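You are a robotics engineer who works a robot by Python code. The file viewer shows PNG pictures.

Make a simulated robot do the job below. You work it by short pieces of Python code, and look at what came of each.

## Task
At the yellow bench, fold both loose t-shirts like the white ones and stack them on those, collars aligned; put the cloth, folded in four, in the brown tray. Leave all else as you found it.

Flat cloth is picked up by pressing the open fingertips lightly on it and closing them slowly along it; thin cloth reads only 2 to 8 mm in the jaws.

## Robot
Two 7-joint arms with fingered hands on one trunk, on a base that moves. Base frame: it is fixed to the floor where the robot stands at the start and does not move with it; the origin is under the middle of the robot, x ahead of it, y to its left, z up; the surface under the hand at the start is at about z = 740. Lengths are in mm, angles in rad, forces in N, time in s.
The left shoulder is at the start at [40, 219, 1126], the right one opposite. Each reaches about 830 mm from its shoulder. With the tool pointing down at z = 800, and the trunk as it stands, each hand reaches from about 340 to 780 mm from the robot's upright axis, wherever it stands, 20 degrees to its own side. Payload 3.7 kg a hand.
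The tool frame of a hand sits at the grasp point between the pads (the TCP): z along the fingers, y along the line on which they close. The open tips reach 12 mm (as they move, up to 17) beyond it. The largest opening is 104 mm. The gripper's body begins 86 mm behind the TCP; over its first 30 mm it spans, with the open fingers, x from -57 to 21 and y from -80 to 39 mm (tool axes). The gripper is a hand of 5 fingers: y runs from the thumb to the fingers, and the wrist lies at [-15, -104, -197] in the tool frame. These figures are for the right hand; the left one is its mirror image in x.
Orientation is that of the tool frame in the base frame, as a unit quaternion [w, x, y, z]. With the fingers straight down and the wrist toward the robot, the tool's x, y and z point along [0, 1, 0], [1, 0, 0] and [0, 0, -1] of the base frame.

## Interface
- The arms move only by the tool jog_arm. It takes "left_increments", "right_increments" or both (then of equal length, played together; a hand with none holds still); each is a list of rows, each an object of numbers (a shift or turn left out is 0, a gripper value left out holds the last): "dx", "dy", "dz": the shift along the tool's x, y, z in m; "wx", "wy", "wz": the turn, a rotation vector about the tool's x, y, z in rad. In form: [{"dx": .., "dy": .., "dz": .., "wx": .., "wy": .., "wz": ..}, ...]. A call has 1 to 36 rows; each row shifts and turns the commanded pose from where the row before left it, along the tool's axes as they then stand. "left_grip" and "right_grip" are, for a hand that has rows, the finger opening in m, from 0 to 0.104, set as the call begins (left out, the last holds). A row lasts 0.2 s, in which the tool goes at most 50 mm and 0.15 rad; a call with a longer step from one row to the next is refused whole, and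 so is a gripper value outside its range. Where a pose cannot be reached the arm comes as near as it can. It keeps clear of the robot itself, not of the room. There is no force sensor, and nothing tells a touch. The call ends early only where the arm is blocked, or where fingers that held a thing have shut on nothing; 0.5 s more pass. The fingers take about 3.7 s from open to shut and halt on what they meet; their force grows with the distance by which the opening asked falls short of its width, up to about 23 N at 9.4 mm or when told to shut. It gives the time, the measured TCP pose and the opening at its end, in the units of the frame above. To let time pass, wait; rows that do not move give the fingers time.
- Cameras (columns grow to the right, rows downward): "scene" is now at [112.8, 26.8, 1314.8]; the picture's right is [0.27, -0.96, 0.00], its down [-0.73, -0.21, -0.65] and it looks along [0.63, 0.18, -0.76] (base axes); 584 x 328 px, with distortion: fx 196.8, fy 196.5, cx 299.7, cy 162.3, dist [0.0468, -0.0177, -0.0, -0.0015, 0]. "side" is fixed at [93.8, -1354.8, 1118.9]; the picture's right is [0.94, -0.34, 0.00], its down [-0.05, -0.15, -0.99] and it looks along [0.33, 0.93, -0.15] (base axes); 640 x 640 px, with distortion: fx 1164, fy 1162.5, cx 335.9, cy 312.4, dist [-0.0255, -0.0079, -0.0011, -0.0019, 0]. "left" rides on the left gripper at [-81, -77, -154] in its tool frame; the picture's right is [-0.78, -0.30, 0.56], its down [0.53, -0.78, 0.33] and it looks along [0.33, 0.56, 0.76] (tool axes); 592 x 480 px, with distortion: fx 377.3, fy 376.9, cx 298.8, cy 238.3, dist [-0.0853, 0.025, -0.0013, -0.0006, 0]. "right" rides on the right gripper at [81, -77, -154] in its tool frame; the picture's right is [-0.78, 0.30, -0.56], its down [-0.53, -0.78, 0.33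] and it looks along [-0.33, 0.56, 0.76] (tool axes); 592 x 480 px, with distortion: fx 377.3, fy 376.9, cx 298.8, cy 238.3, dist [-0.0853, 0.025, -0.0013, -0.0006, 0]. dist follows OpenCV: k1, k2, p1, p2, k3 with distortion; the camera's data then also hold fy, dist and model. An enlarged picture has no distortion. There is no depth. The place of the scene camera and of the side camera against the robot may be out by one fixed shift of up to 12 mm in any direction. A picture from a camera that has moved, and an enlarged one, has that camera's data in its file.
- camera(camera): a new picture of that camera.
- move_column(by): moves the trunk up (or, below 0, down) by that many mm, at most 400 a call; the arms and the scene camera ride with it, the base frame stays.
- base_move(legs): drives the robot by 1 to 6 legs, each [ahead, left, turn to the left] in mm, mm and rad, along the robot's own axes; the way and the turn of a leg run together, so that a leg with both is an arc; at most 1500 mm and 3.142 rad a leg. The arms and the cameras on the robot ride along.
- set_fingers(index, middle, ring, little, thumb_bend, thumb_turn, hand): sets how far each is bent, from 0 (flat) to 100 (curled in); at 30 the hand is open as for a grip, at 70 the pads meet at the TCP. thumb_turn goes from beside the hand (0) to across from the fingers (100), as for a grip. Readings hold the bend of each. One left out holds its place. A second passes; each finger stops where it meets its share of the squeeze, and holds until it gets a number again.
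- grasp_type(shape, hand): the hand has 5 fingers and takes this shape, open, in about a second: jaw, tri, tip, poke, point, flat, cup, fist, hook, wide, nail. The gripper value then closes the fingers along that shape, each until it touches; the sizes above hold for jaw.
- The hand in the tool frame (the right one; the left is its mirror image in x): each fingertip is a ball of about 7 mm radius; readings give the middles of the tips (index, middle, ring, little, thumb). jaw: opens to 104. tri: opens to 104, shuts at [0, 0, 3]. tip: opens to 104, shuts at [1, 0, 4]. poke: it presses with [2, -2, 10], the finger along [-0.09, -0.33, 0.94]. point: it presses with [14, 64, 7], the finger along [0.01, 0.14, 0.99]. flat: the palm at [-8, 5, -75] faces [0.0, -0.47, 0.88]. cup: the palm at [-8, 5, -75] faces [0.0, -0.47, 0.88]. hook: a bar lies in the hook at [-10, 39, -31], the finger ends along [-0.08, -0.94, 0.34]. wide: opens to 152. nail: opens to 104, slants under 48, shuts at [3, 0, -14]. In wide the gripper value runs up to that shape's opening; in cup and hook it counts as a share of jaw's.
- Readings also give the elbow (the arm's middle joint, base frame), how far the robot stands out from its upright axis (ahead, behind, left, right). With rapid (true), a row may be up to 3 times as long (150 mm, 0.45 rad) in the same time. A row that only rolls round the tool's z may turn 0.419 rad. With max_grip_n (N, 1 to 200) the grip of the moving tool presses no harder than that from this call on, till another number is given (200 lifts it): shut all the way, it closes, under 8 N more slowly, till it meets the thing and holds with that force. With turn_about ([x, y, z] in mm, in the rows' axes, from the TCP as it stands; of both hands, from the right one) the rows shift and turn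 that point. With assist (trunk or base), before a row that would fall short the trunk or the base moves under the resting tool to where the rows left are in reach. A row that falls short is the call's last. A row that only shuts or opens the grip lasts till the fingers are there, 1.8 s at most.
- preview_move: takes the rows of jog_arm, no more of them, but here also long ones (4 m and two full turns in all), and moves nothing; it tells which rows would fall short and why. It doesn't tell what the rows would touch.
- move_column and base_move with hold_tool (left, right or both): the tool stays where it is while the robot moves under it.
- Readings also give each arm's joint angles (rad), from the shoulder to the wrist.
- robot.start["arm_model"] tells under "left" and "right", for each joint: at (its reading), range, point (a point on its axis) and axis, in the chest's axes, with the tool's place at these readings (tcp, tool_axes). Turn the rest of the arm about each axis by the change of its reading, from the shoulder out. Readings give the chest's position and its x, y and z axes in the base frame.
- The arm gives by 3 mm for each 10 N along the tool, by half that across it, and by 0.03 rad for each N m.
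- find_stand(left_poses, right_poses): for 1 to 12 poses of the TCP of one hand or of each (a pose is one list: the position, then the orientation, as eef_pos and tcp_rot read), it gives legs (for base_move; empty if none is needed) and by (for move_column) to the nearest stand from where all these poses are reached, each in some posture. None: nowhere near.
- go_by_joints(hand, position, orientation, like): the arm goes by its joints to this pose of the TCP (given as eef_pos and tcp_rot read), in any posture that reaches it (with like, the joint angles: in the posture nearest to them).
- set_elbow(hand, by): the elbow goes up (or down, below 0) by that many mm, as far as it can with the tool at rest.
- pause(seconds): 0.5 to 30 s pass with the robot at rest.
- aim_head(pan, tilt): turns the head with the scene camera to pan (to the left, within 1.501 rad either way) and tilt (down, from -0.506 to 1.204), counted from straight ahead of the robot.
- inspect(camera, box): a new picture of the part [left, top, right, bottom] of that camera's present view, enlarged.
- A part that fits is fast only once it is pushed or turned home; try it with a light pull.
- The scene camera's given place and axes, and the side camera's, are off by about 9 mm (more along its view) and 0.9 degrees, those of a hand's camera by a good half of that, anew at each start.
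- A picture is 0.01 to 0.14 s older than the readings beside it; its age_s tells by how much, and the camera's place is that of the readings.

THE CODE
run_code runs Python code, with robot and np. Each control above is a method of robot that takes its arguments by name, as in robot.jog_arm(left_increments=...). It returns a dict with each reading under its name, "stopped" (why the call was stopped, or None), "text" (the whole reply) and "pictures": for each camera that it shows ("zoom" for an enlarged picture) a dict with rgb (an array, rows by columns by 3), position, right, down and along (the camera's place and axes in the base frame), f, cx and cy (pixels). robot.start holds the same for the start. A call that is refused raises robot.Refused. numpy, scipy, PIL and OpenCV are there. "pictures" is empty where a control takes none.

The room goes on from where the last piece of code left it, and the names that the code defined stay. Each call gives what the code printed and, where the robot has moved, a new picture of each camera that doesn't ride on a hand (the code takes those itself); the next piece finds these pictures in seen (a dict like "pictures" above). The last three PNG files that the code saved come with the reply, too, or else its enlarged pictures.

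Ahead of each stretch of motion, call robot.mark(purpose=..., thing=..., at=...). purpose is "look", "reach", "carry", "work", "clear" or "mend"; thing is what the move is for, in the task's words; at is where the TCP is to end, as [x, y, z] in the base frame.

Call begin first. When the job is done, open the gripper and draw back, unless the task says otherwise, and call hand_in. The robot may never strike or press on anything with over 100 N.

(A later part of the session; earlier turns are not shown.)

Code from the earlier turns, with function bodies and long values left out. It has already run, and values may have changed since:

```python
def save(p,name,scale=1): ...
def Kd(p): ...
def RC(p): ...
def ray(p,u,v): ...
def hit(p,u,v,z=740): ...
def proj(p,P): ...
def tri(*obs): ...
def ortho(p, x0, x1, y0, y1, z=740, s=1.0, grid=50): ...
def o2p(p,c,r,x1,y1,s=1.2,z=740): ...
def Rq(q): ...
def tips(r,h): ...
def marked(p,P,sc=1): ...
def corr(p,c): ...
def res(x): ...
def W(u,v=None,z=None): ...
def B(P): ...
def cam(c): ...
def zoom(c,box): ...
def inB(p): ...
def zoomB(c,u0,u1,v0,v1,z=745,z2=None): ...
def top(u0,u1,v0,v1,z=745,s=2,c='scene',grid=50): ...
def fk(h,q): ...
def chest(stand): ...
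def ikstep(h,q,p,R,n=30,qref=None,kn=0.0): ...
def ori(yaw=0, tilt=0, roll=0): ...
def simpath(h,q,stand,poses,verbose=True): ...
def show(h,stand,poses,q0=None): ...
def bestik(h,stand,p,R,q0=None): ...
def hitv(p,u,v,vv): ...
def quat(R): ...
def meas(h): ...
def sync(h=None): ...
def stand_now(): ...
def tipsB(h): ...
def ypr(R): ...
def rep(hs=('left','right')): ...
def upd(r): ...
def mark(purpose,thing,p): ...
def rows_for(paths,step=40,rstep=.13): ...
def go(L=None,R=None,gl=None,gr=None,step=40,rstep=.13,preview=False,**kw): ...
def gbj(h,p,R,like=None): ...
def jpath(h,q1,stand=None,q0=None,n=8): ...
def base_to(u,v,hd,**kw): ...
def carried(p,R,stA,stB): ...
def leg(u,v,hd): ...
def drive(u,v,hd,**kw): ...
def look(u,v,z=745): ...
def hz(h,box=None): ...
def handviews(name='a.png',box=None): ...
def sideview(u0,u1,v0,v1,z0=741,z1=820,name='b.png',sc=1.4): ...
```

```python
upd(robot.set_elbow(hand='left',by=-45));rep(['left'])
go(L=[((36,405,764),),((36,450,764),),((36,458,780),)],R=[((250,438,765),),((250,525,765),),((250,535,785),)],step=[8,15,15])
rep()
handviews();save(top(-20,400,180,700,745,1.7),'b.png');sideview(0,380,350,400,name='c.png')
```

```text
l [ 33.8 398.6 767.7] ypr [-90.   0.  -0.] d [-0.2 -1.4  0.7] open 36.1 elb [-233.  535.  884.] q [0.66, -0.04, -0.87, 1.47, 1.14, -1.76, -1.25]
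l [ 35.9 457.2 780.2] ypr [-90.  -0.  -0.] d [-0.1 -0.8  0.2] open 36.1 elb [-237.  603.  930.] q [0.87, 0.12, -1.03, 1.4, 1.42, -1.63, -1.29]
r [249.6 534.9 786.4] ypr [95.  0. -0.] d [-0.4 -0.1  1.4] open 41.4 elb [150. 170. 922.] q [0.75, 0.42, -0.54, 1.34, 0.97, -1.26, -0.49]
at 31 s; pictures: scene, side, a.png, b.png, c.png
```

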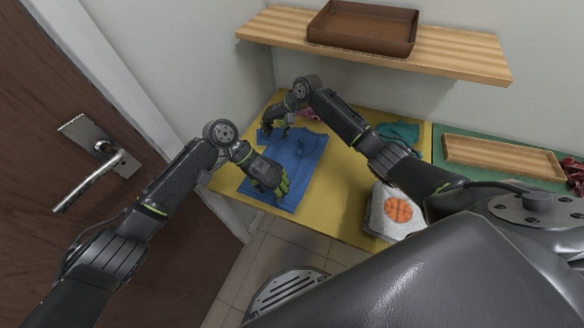

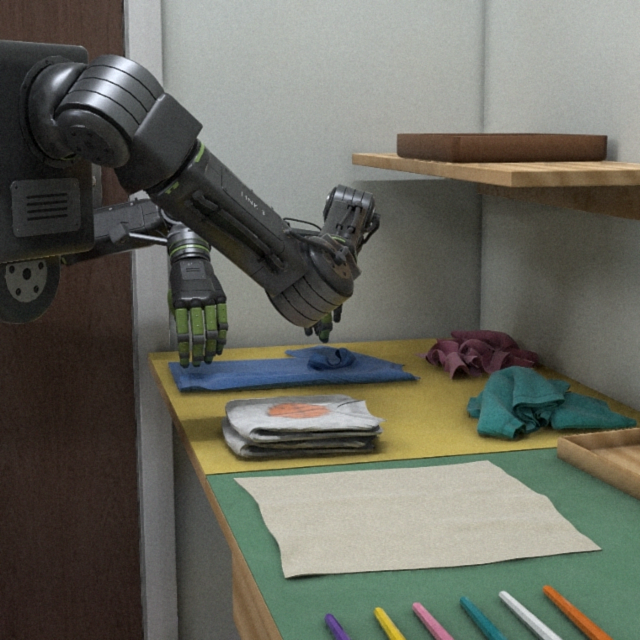

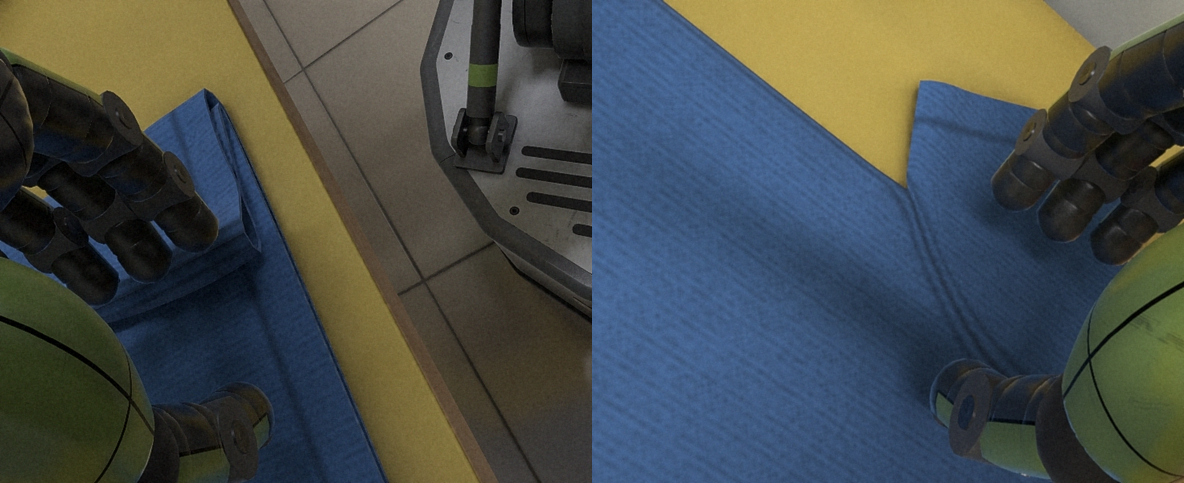

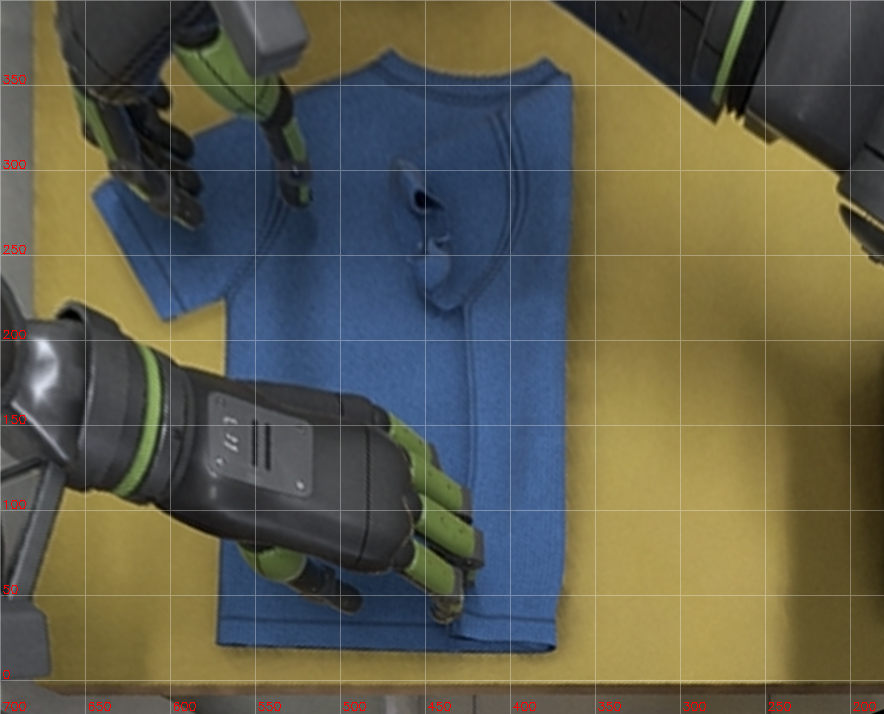

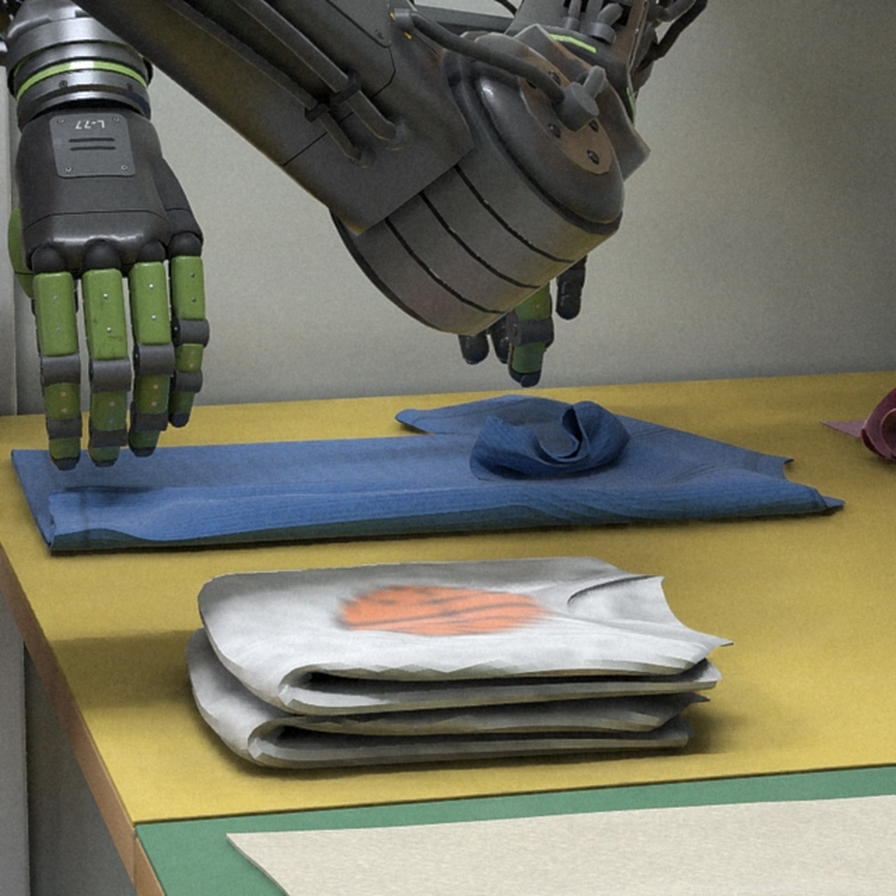

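```python
pa=zoomB('scene',200,330,400,510,745,770);save(pa,'a.png',1.6)
pb=zoomB('side',200,330,420,480,741,790);save(pb,'b.png',1.3)
save(cam('right'),'c.png',1.3)
```

```text
at 31 s; pictures: a.png, b.png, c.png
```

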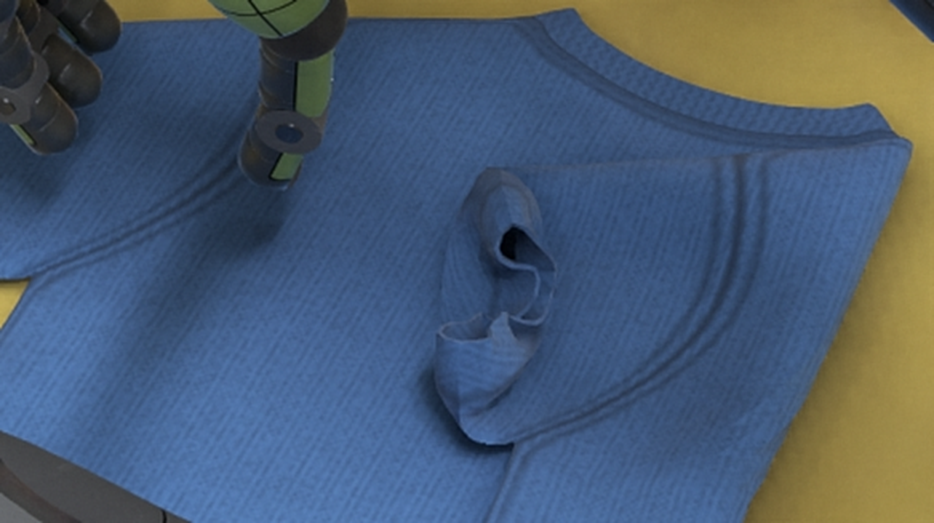

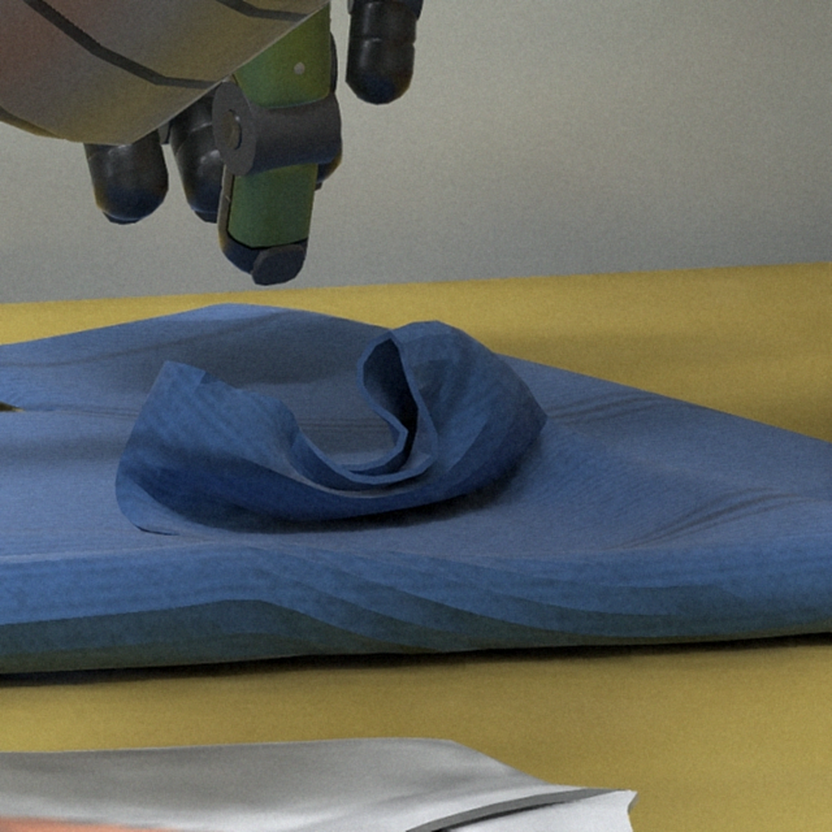

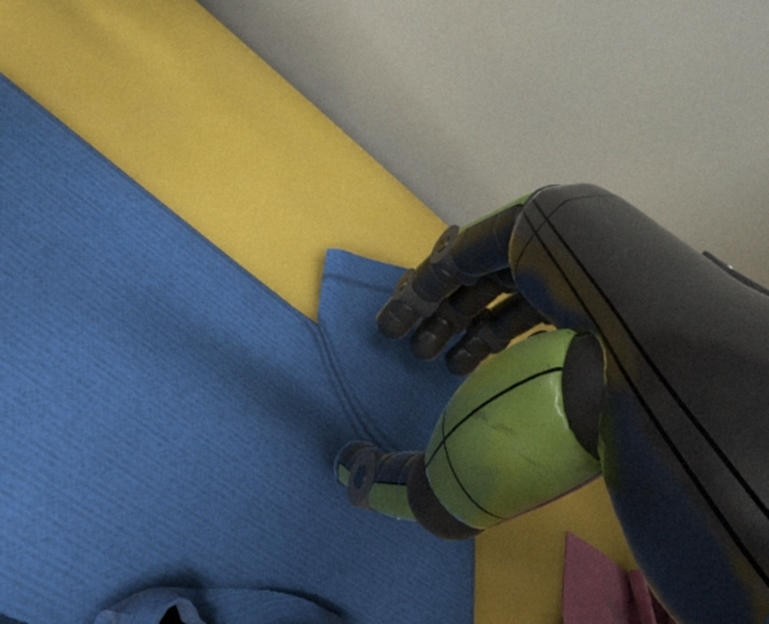

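```python
print(tri((pa,515/1.6,228/1.6),(pb,385/1.3,333/1.3)),tri((pa,440/1.6,330/1.6),(pb,166/1.3,362/1.3)),tri((pa,495/1.6,168/1.6),(pb,546/1.3,420/1.3)))
mark('mend','blue t-shirt',(272,495,762))
go(R=[((268,480,795),ori(90)),((270,445,790),),((270,445,768),)],gr=34,step=[25,20,10])
rep(['right']);print(tipsB('right'))
handviews();sideview(200,330,420,480,741,790,name='b.png')
```

```text
(array([257.4, 442.1, 781.5]), [np.float64(0.3506435137926255), np.float64(0.35064351379252773)]) (array([221.8, 448.2, 777.6]), [np.float64(0.5300466800373984), np.float64(0.5300466800373397)]) (array([291. , 461.3, 761.4]), [np.float64(0.14341879107509614), np.float64(0.1434187910750484)])
r [270.2 444.8 769.5] ypr [90.  0. -0.] d [ 0.2 -0.2  1.5] open 33.1 elb [149.  86. 909.] q [0.54, 0.62, -0.42, 1.56, 1.02, -1.23, -0.45]
[[263.7 469.2 765.4]
 [281.1 468.  765.1]
 [296.9 468.7 768.9]
 [313.3 471.4 781.4]
 [270.5 421.1 766.9]]
at 33 s; pictures: scene, side, a.png, b.png
```

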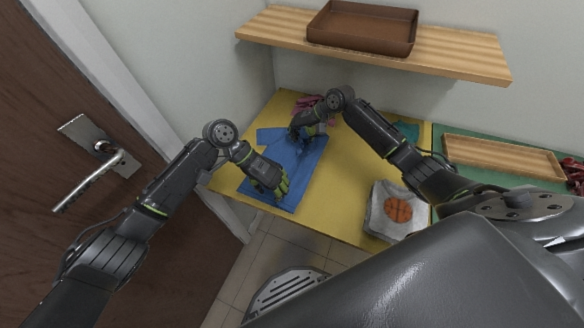

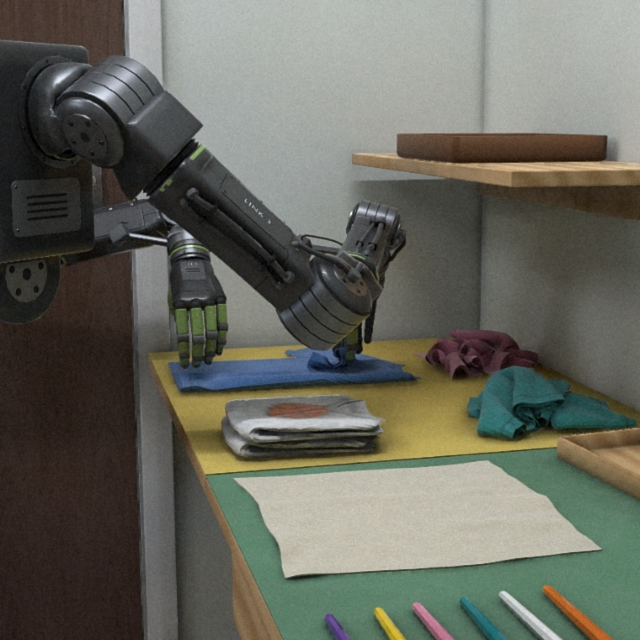

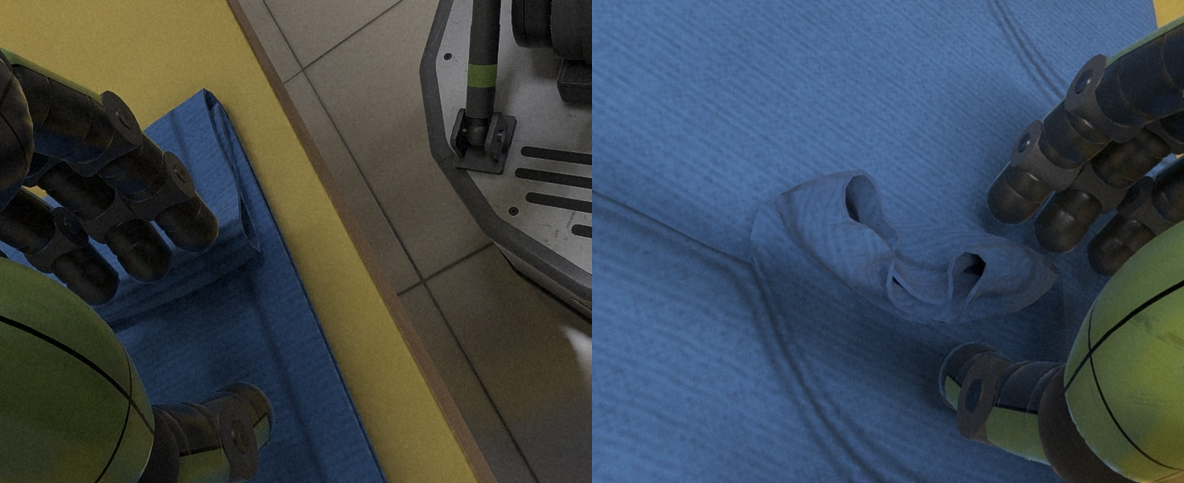

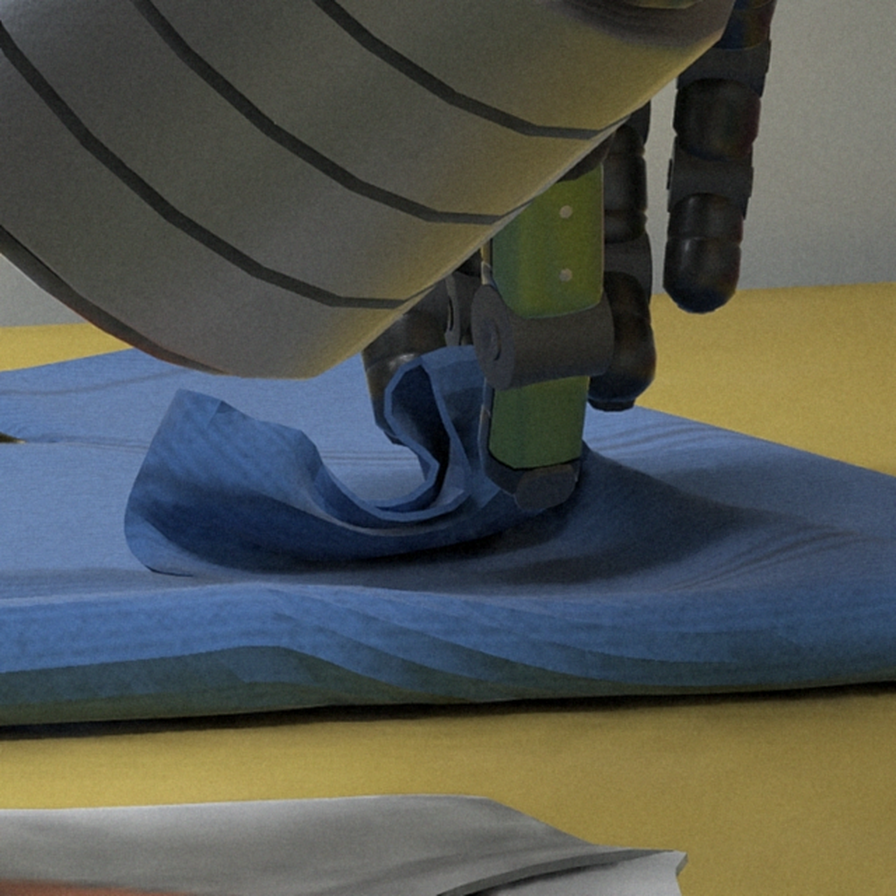

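```python
go(R=[((262,445,776),)]*7,gr=0,step=3)
rep(['right'])
go(R=[((266,468,778),),((272,492,764),)],step=12)
a,b=handviews()
go(R=[((272,506,764),)]+[((272,506,764),)]*2,gr=30,step=4)
go(R=[((268,530,790),)],step=15)
save(top(150,400,330,600,748,3),'b.png');sideview(200,330,420,480,741,790,name='c.png')
```

```text
r [261.4 444.9 777.7] ypr [90.  0. -0.] d [-0.6 -0.1  1.7] open 0.0 elb [148.  83. 909.] q [0.53, 0.62, -0.42, 1.6, 1.01, -1.25, -0.41]
at 40 s; pictures: scene, side, a.png, b.png, c.png
```

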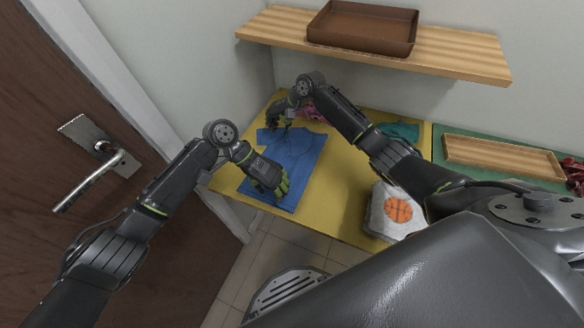

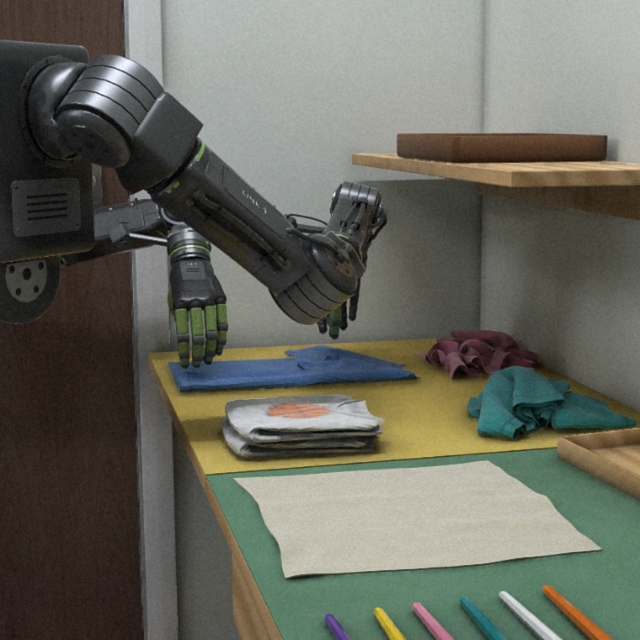

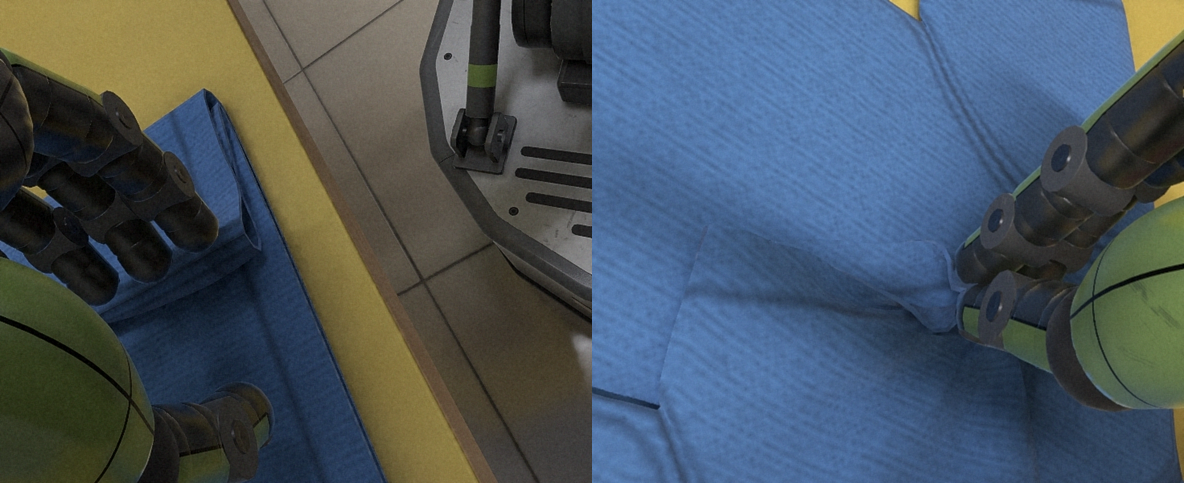

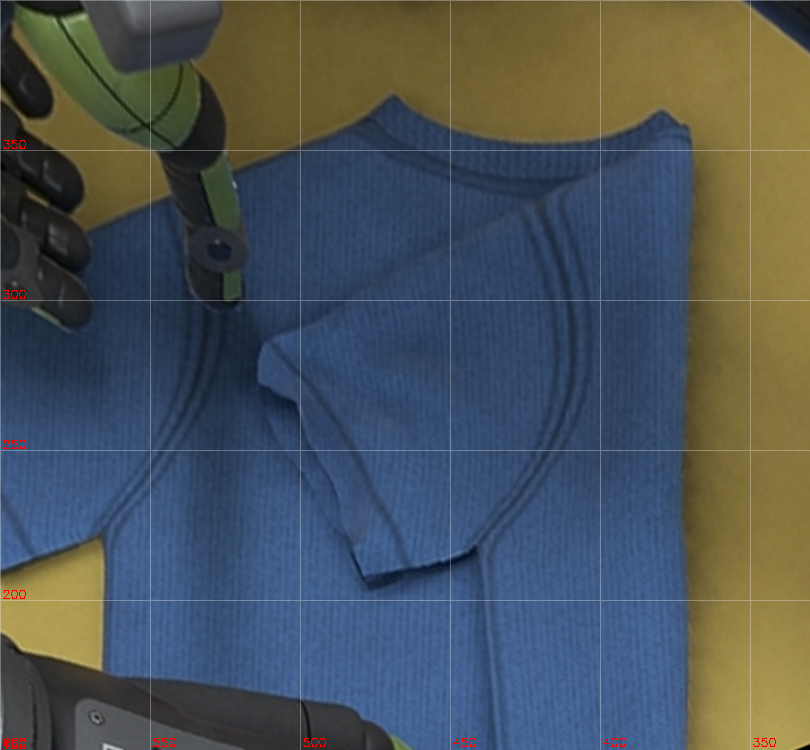

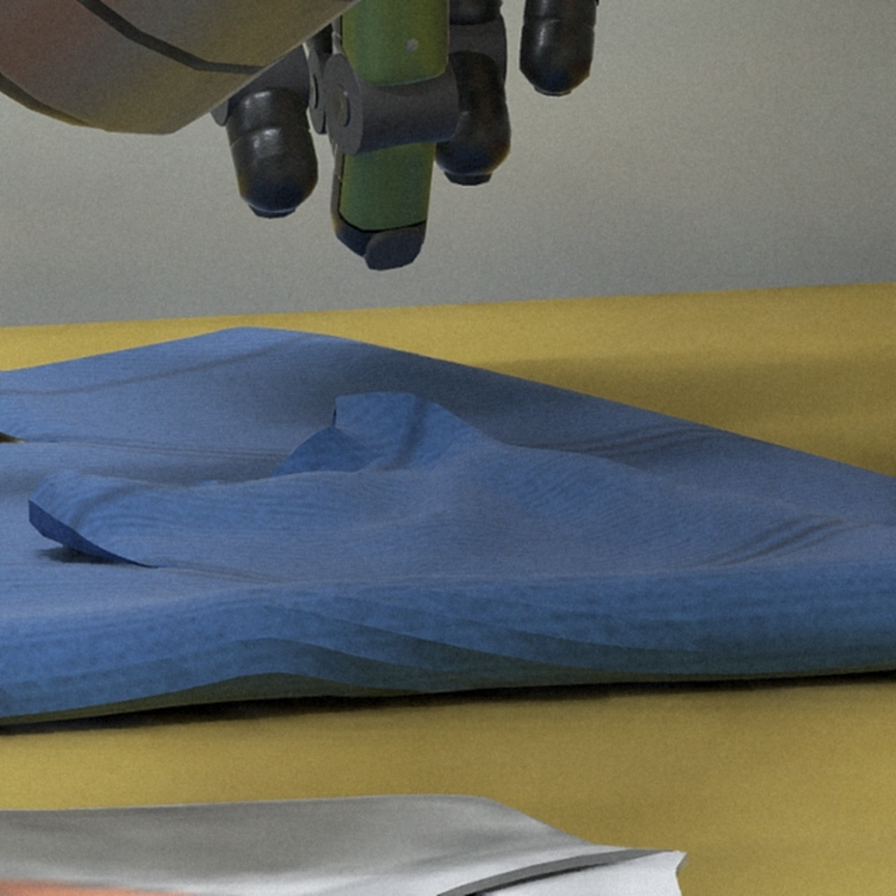

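```python
pa=zoomB('scene',200,330,440,540,745,770);save(pa,'b.png',1.4)
pb=zoomB('side',200,330,470,520,741,790);save(pb,'c.png',1.2)
go(R=[((262,498,780),),((262,498,759),)],gr=22,step=[20,8])
rep(['right']);print(tipsB('right'))
save(hz('right'),'a.png',1.4)
```

```text
r [261.9 497.8 760. ] ypr [90. -0. -0.] d [-0.1 -0.2  1. ] open 21.4 elb [145. 134. 908.] q [0.64, 0.49, -0.5, 1.42, 0.94, -1.21, -0.44]
[[255.9 515.5 755.9]
 [272.4 516.5 755.9]
 [289.4 515.1 760.5]
 [305.6 519.2 772.3]
 [261.  479.  757.5]]
at 42 s; pictures: scene, side, b.png, c.png, a.png
```

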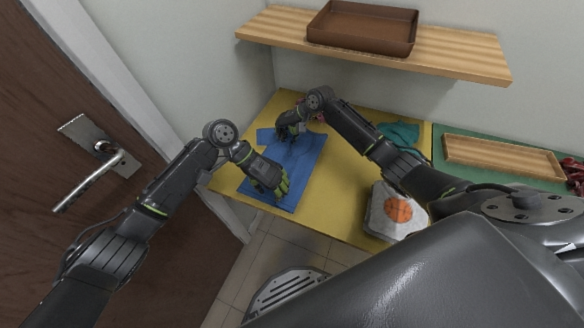

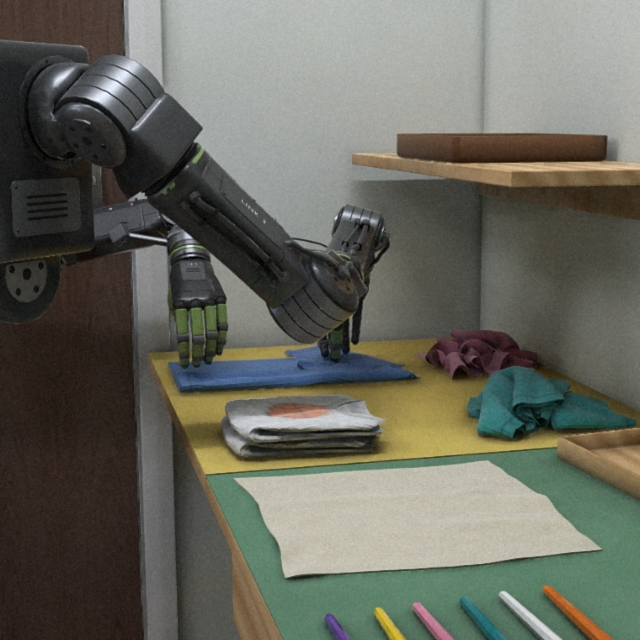

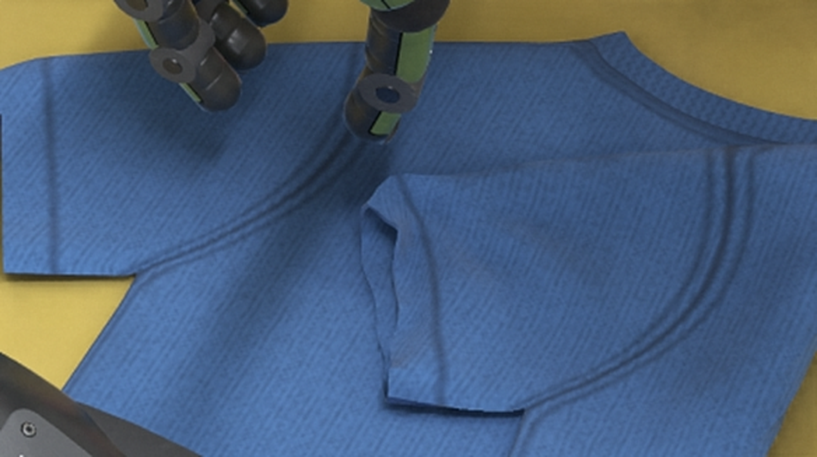

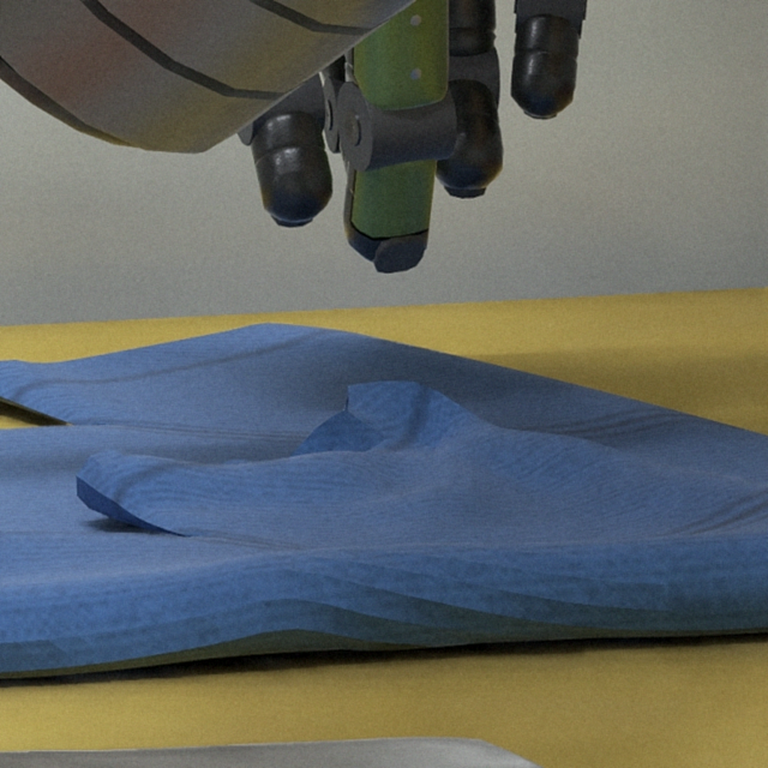

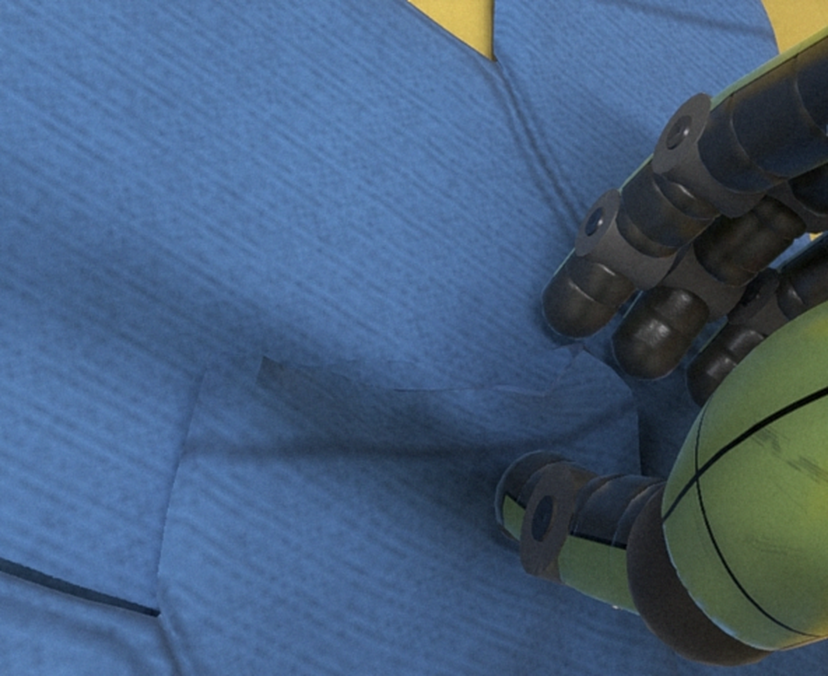

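```python
go(R=[((262,490,759),)]+[((262,490,759),)]*2,gr=0,step=2)
go(R=[((261,478,778),)],step=10)
save(hz('right'),'a.png',1.4);sideview(200,330,470,520,741,790,name='b.png')
```

```text
at 46 s; pictures: scene, side, a.png, b.png
```

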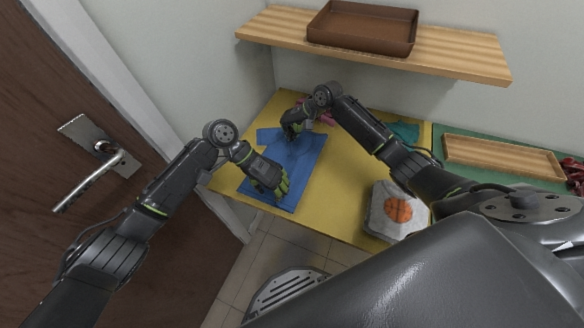

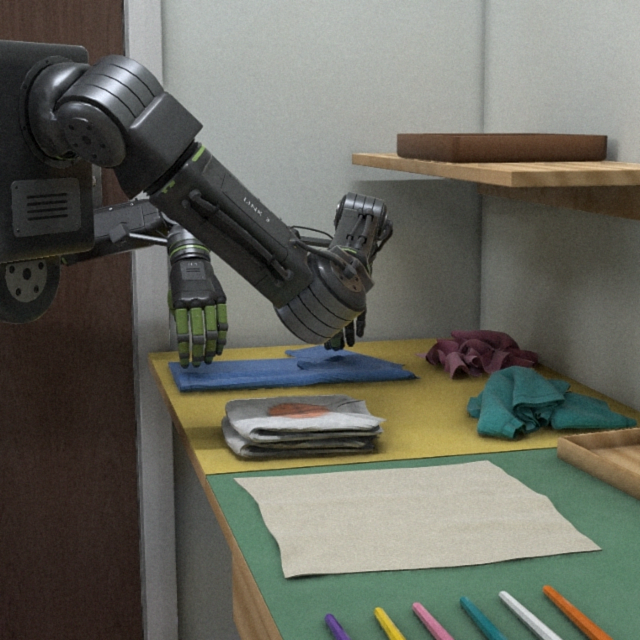

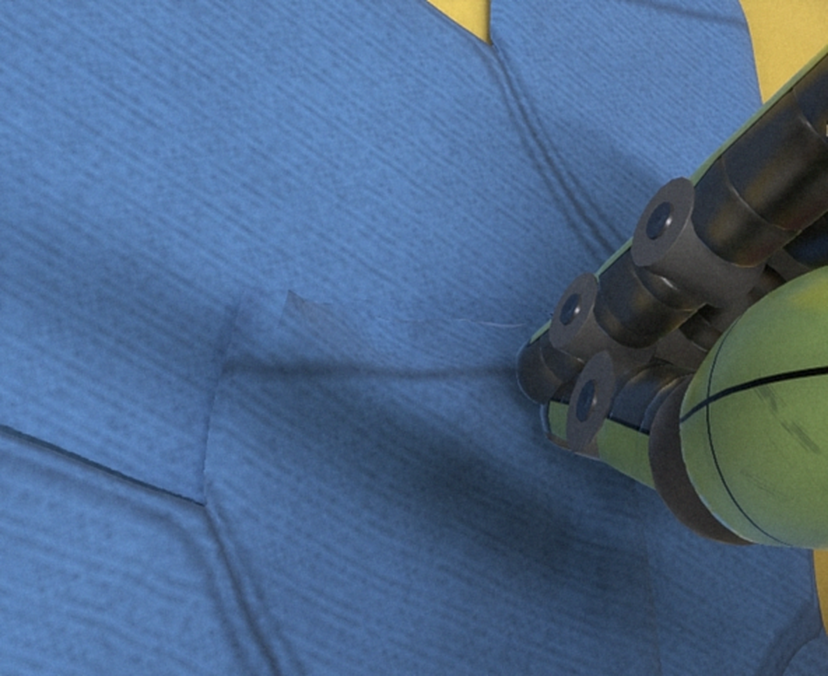

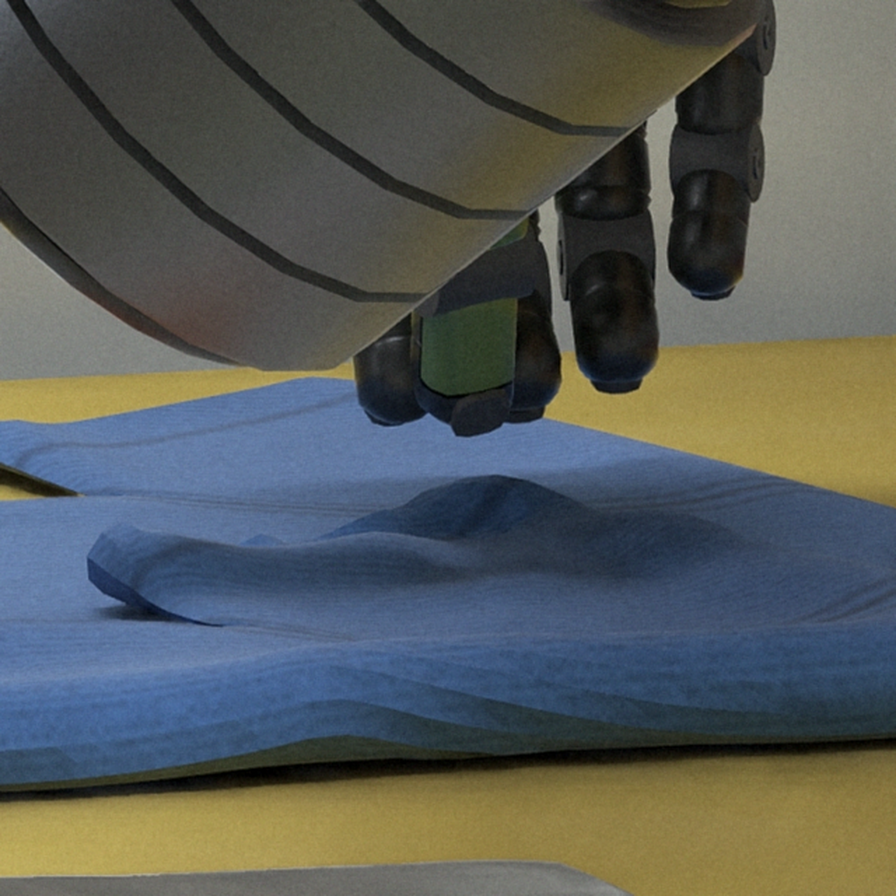

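```python
go(R=[((256,494,775),ori(105)),((256,494,775),),((256,494,775),),((256,494,755),)],gr=28,step=[6,6,6,7])
rep(['right']);print(tipsB('right'))
save(hz('right'),'a.png',1.4);sideview(200,330,470,520,741,790,name='b.png')
```

```text
r [255.9 493.9 756.3] ypr [105.  -0.  -0.] d [-0.1 -0.1  1.3] open 28.5 elb [152. 141. 917.] q [0.69, 0.49, -0.52, 1.32, 1.12, -1.26, -0.75]
[[245.2 512.5 753.7]
 [261.  516.7 752.8]
 [277.5 521.2 756.1]
 [290.6 526.6 768.6]
 [260.8 473.5 753.1]]
at 48 s; pictures: scene, side, a.png, b.png
```

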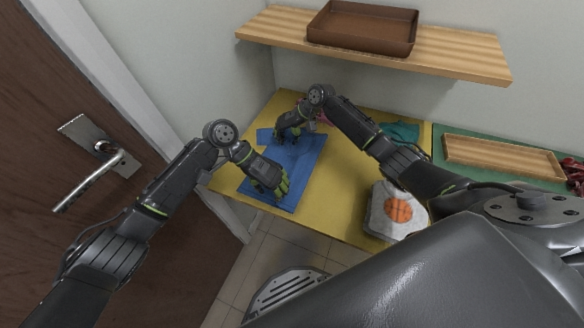

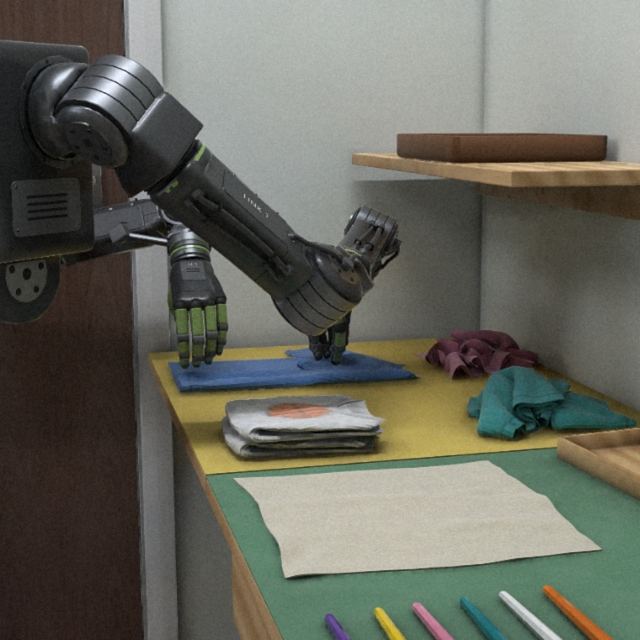

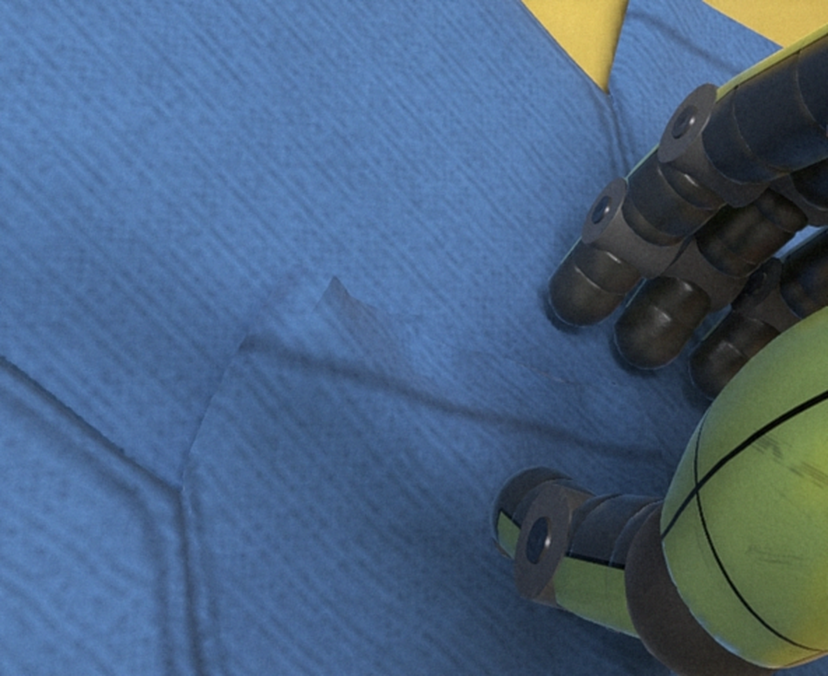

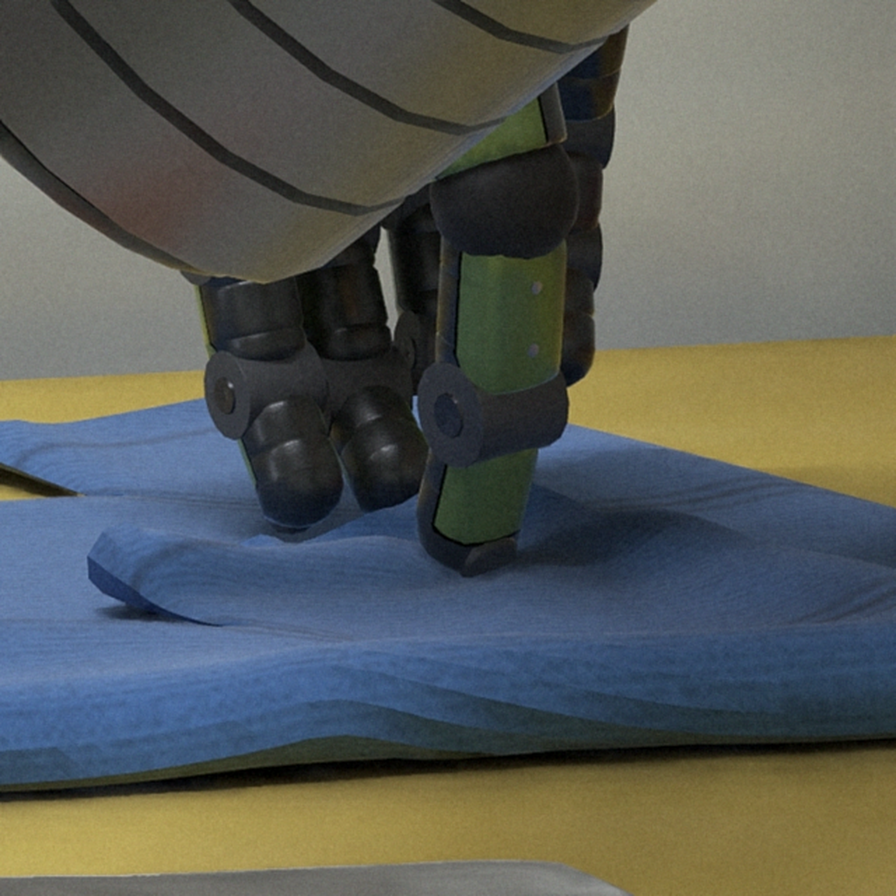

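```python
go(R=[((256,494,753.5),)])
go(R=[((257.5,488,753.5),)]+[((257.5,488,753.5),)]*2,gr=0,step=1.3)
rep(['right'])
save(hz('right'),'c.png',1.4)
go(R=[((258,478,775),)],step=10)
save(hz('right'),'a.png',1.4);sideview(200,330,470,520,741,790,name='b.png')
```

```text
r [257.8 488.2 754.7] ypr [105.  -0.  -0.] d [0.3 0.2 1.2] open 0.0 elb [153. 137. 916.] q [0.68, 0.5, -0.51, 1.32, 1.13, -1.26, -0.76]
at 52 s; pictures: scene, side, c.png, a.png, b.png
```

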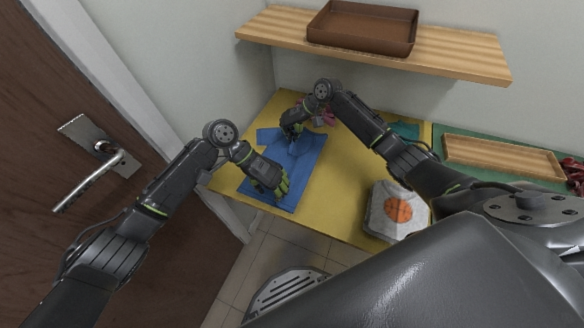

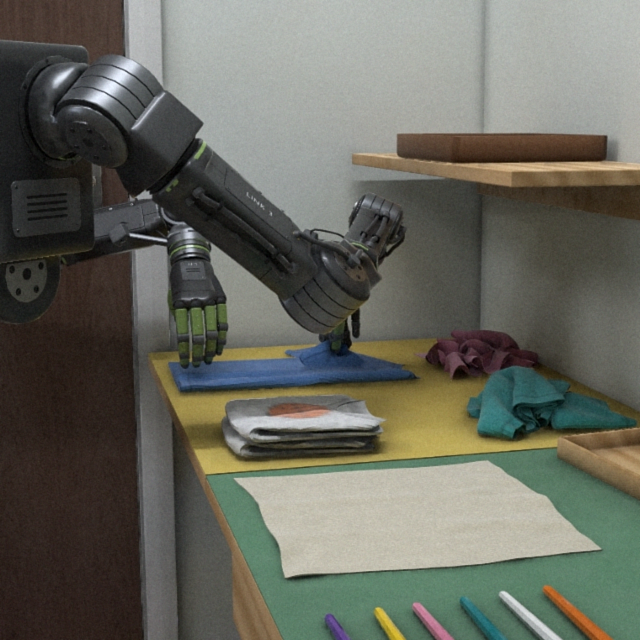

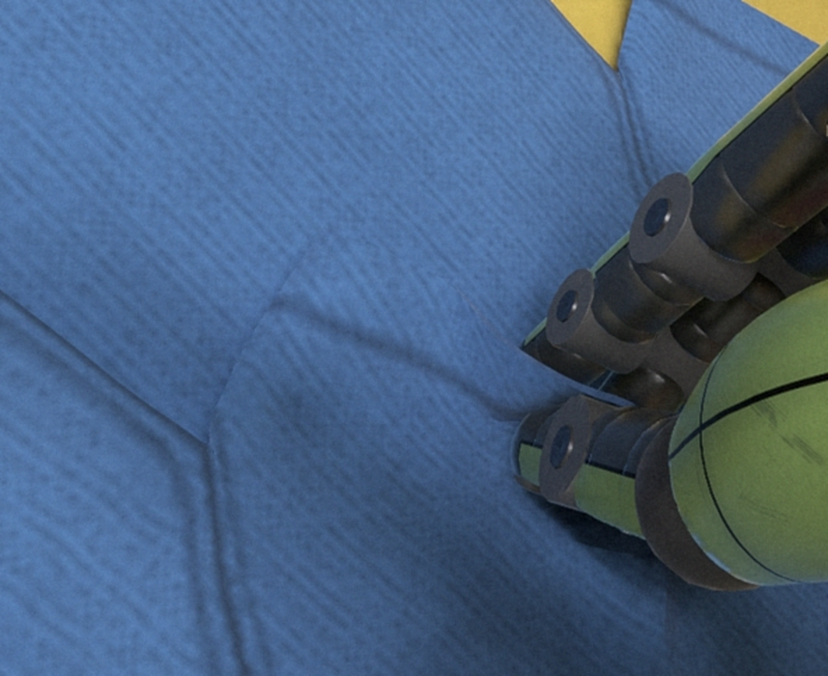

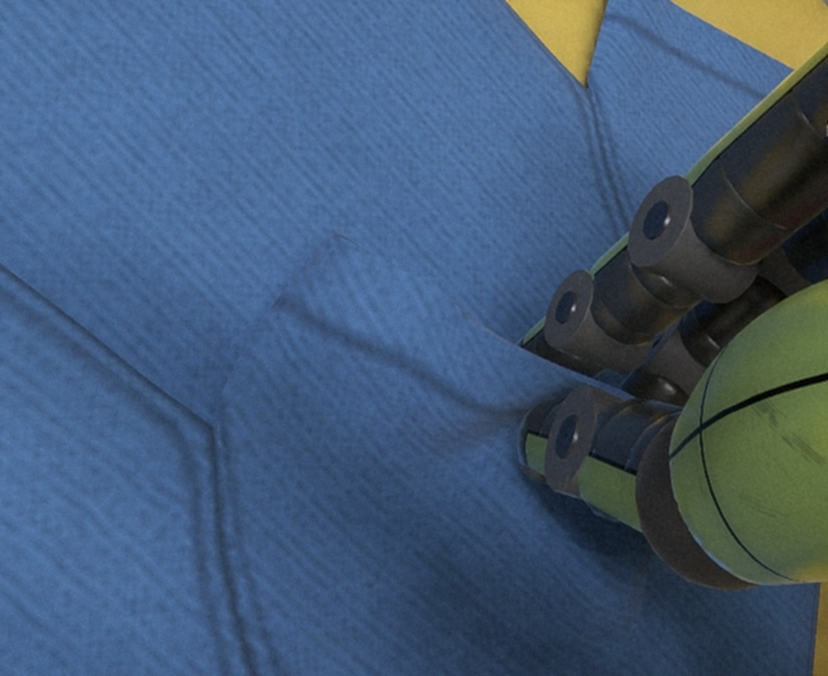

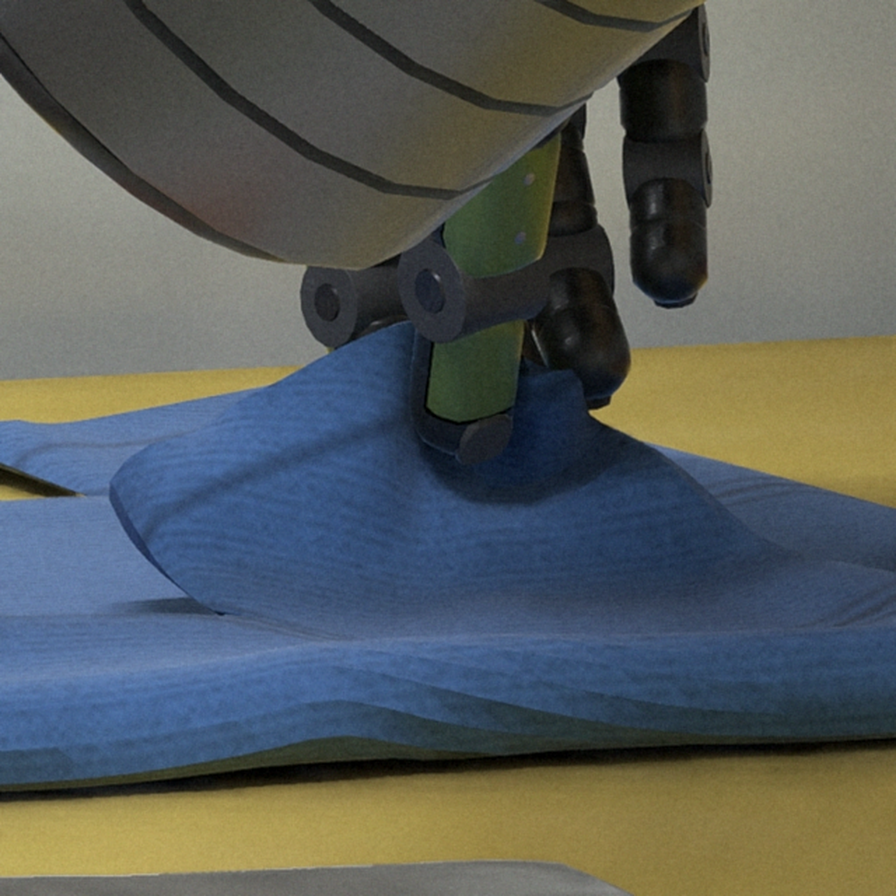

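```python
go(R=[((258,440,818),ori(100,0,-6)),((258,385,850),ori(92,0,-12)),((258,345,848),),((258,328,838),)],step=22)
rep(['right'])
save(top(-20,400,280,660,745,2),'b.png');sideview(0,380,350,400,name='c.png')
```

```text
r [257.6 327.9 839.6] ypr [ 92.   0. -12.] d [-0.4 -0.1  1.6] open 0.0 elb [139. -42. 951.] q [0.19, 0.97, -0.14, 2.06, 1.1, -1.23, -0.39]
at 55 s; pictures: scene, side, b.png, c.png
```

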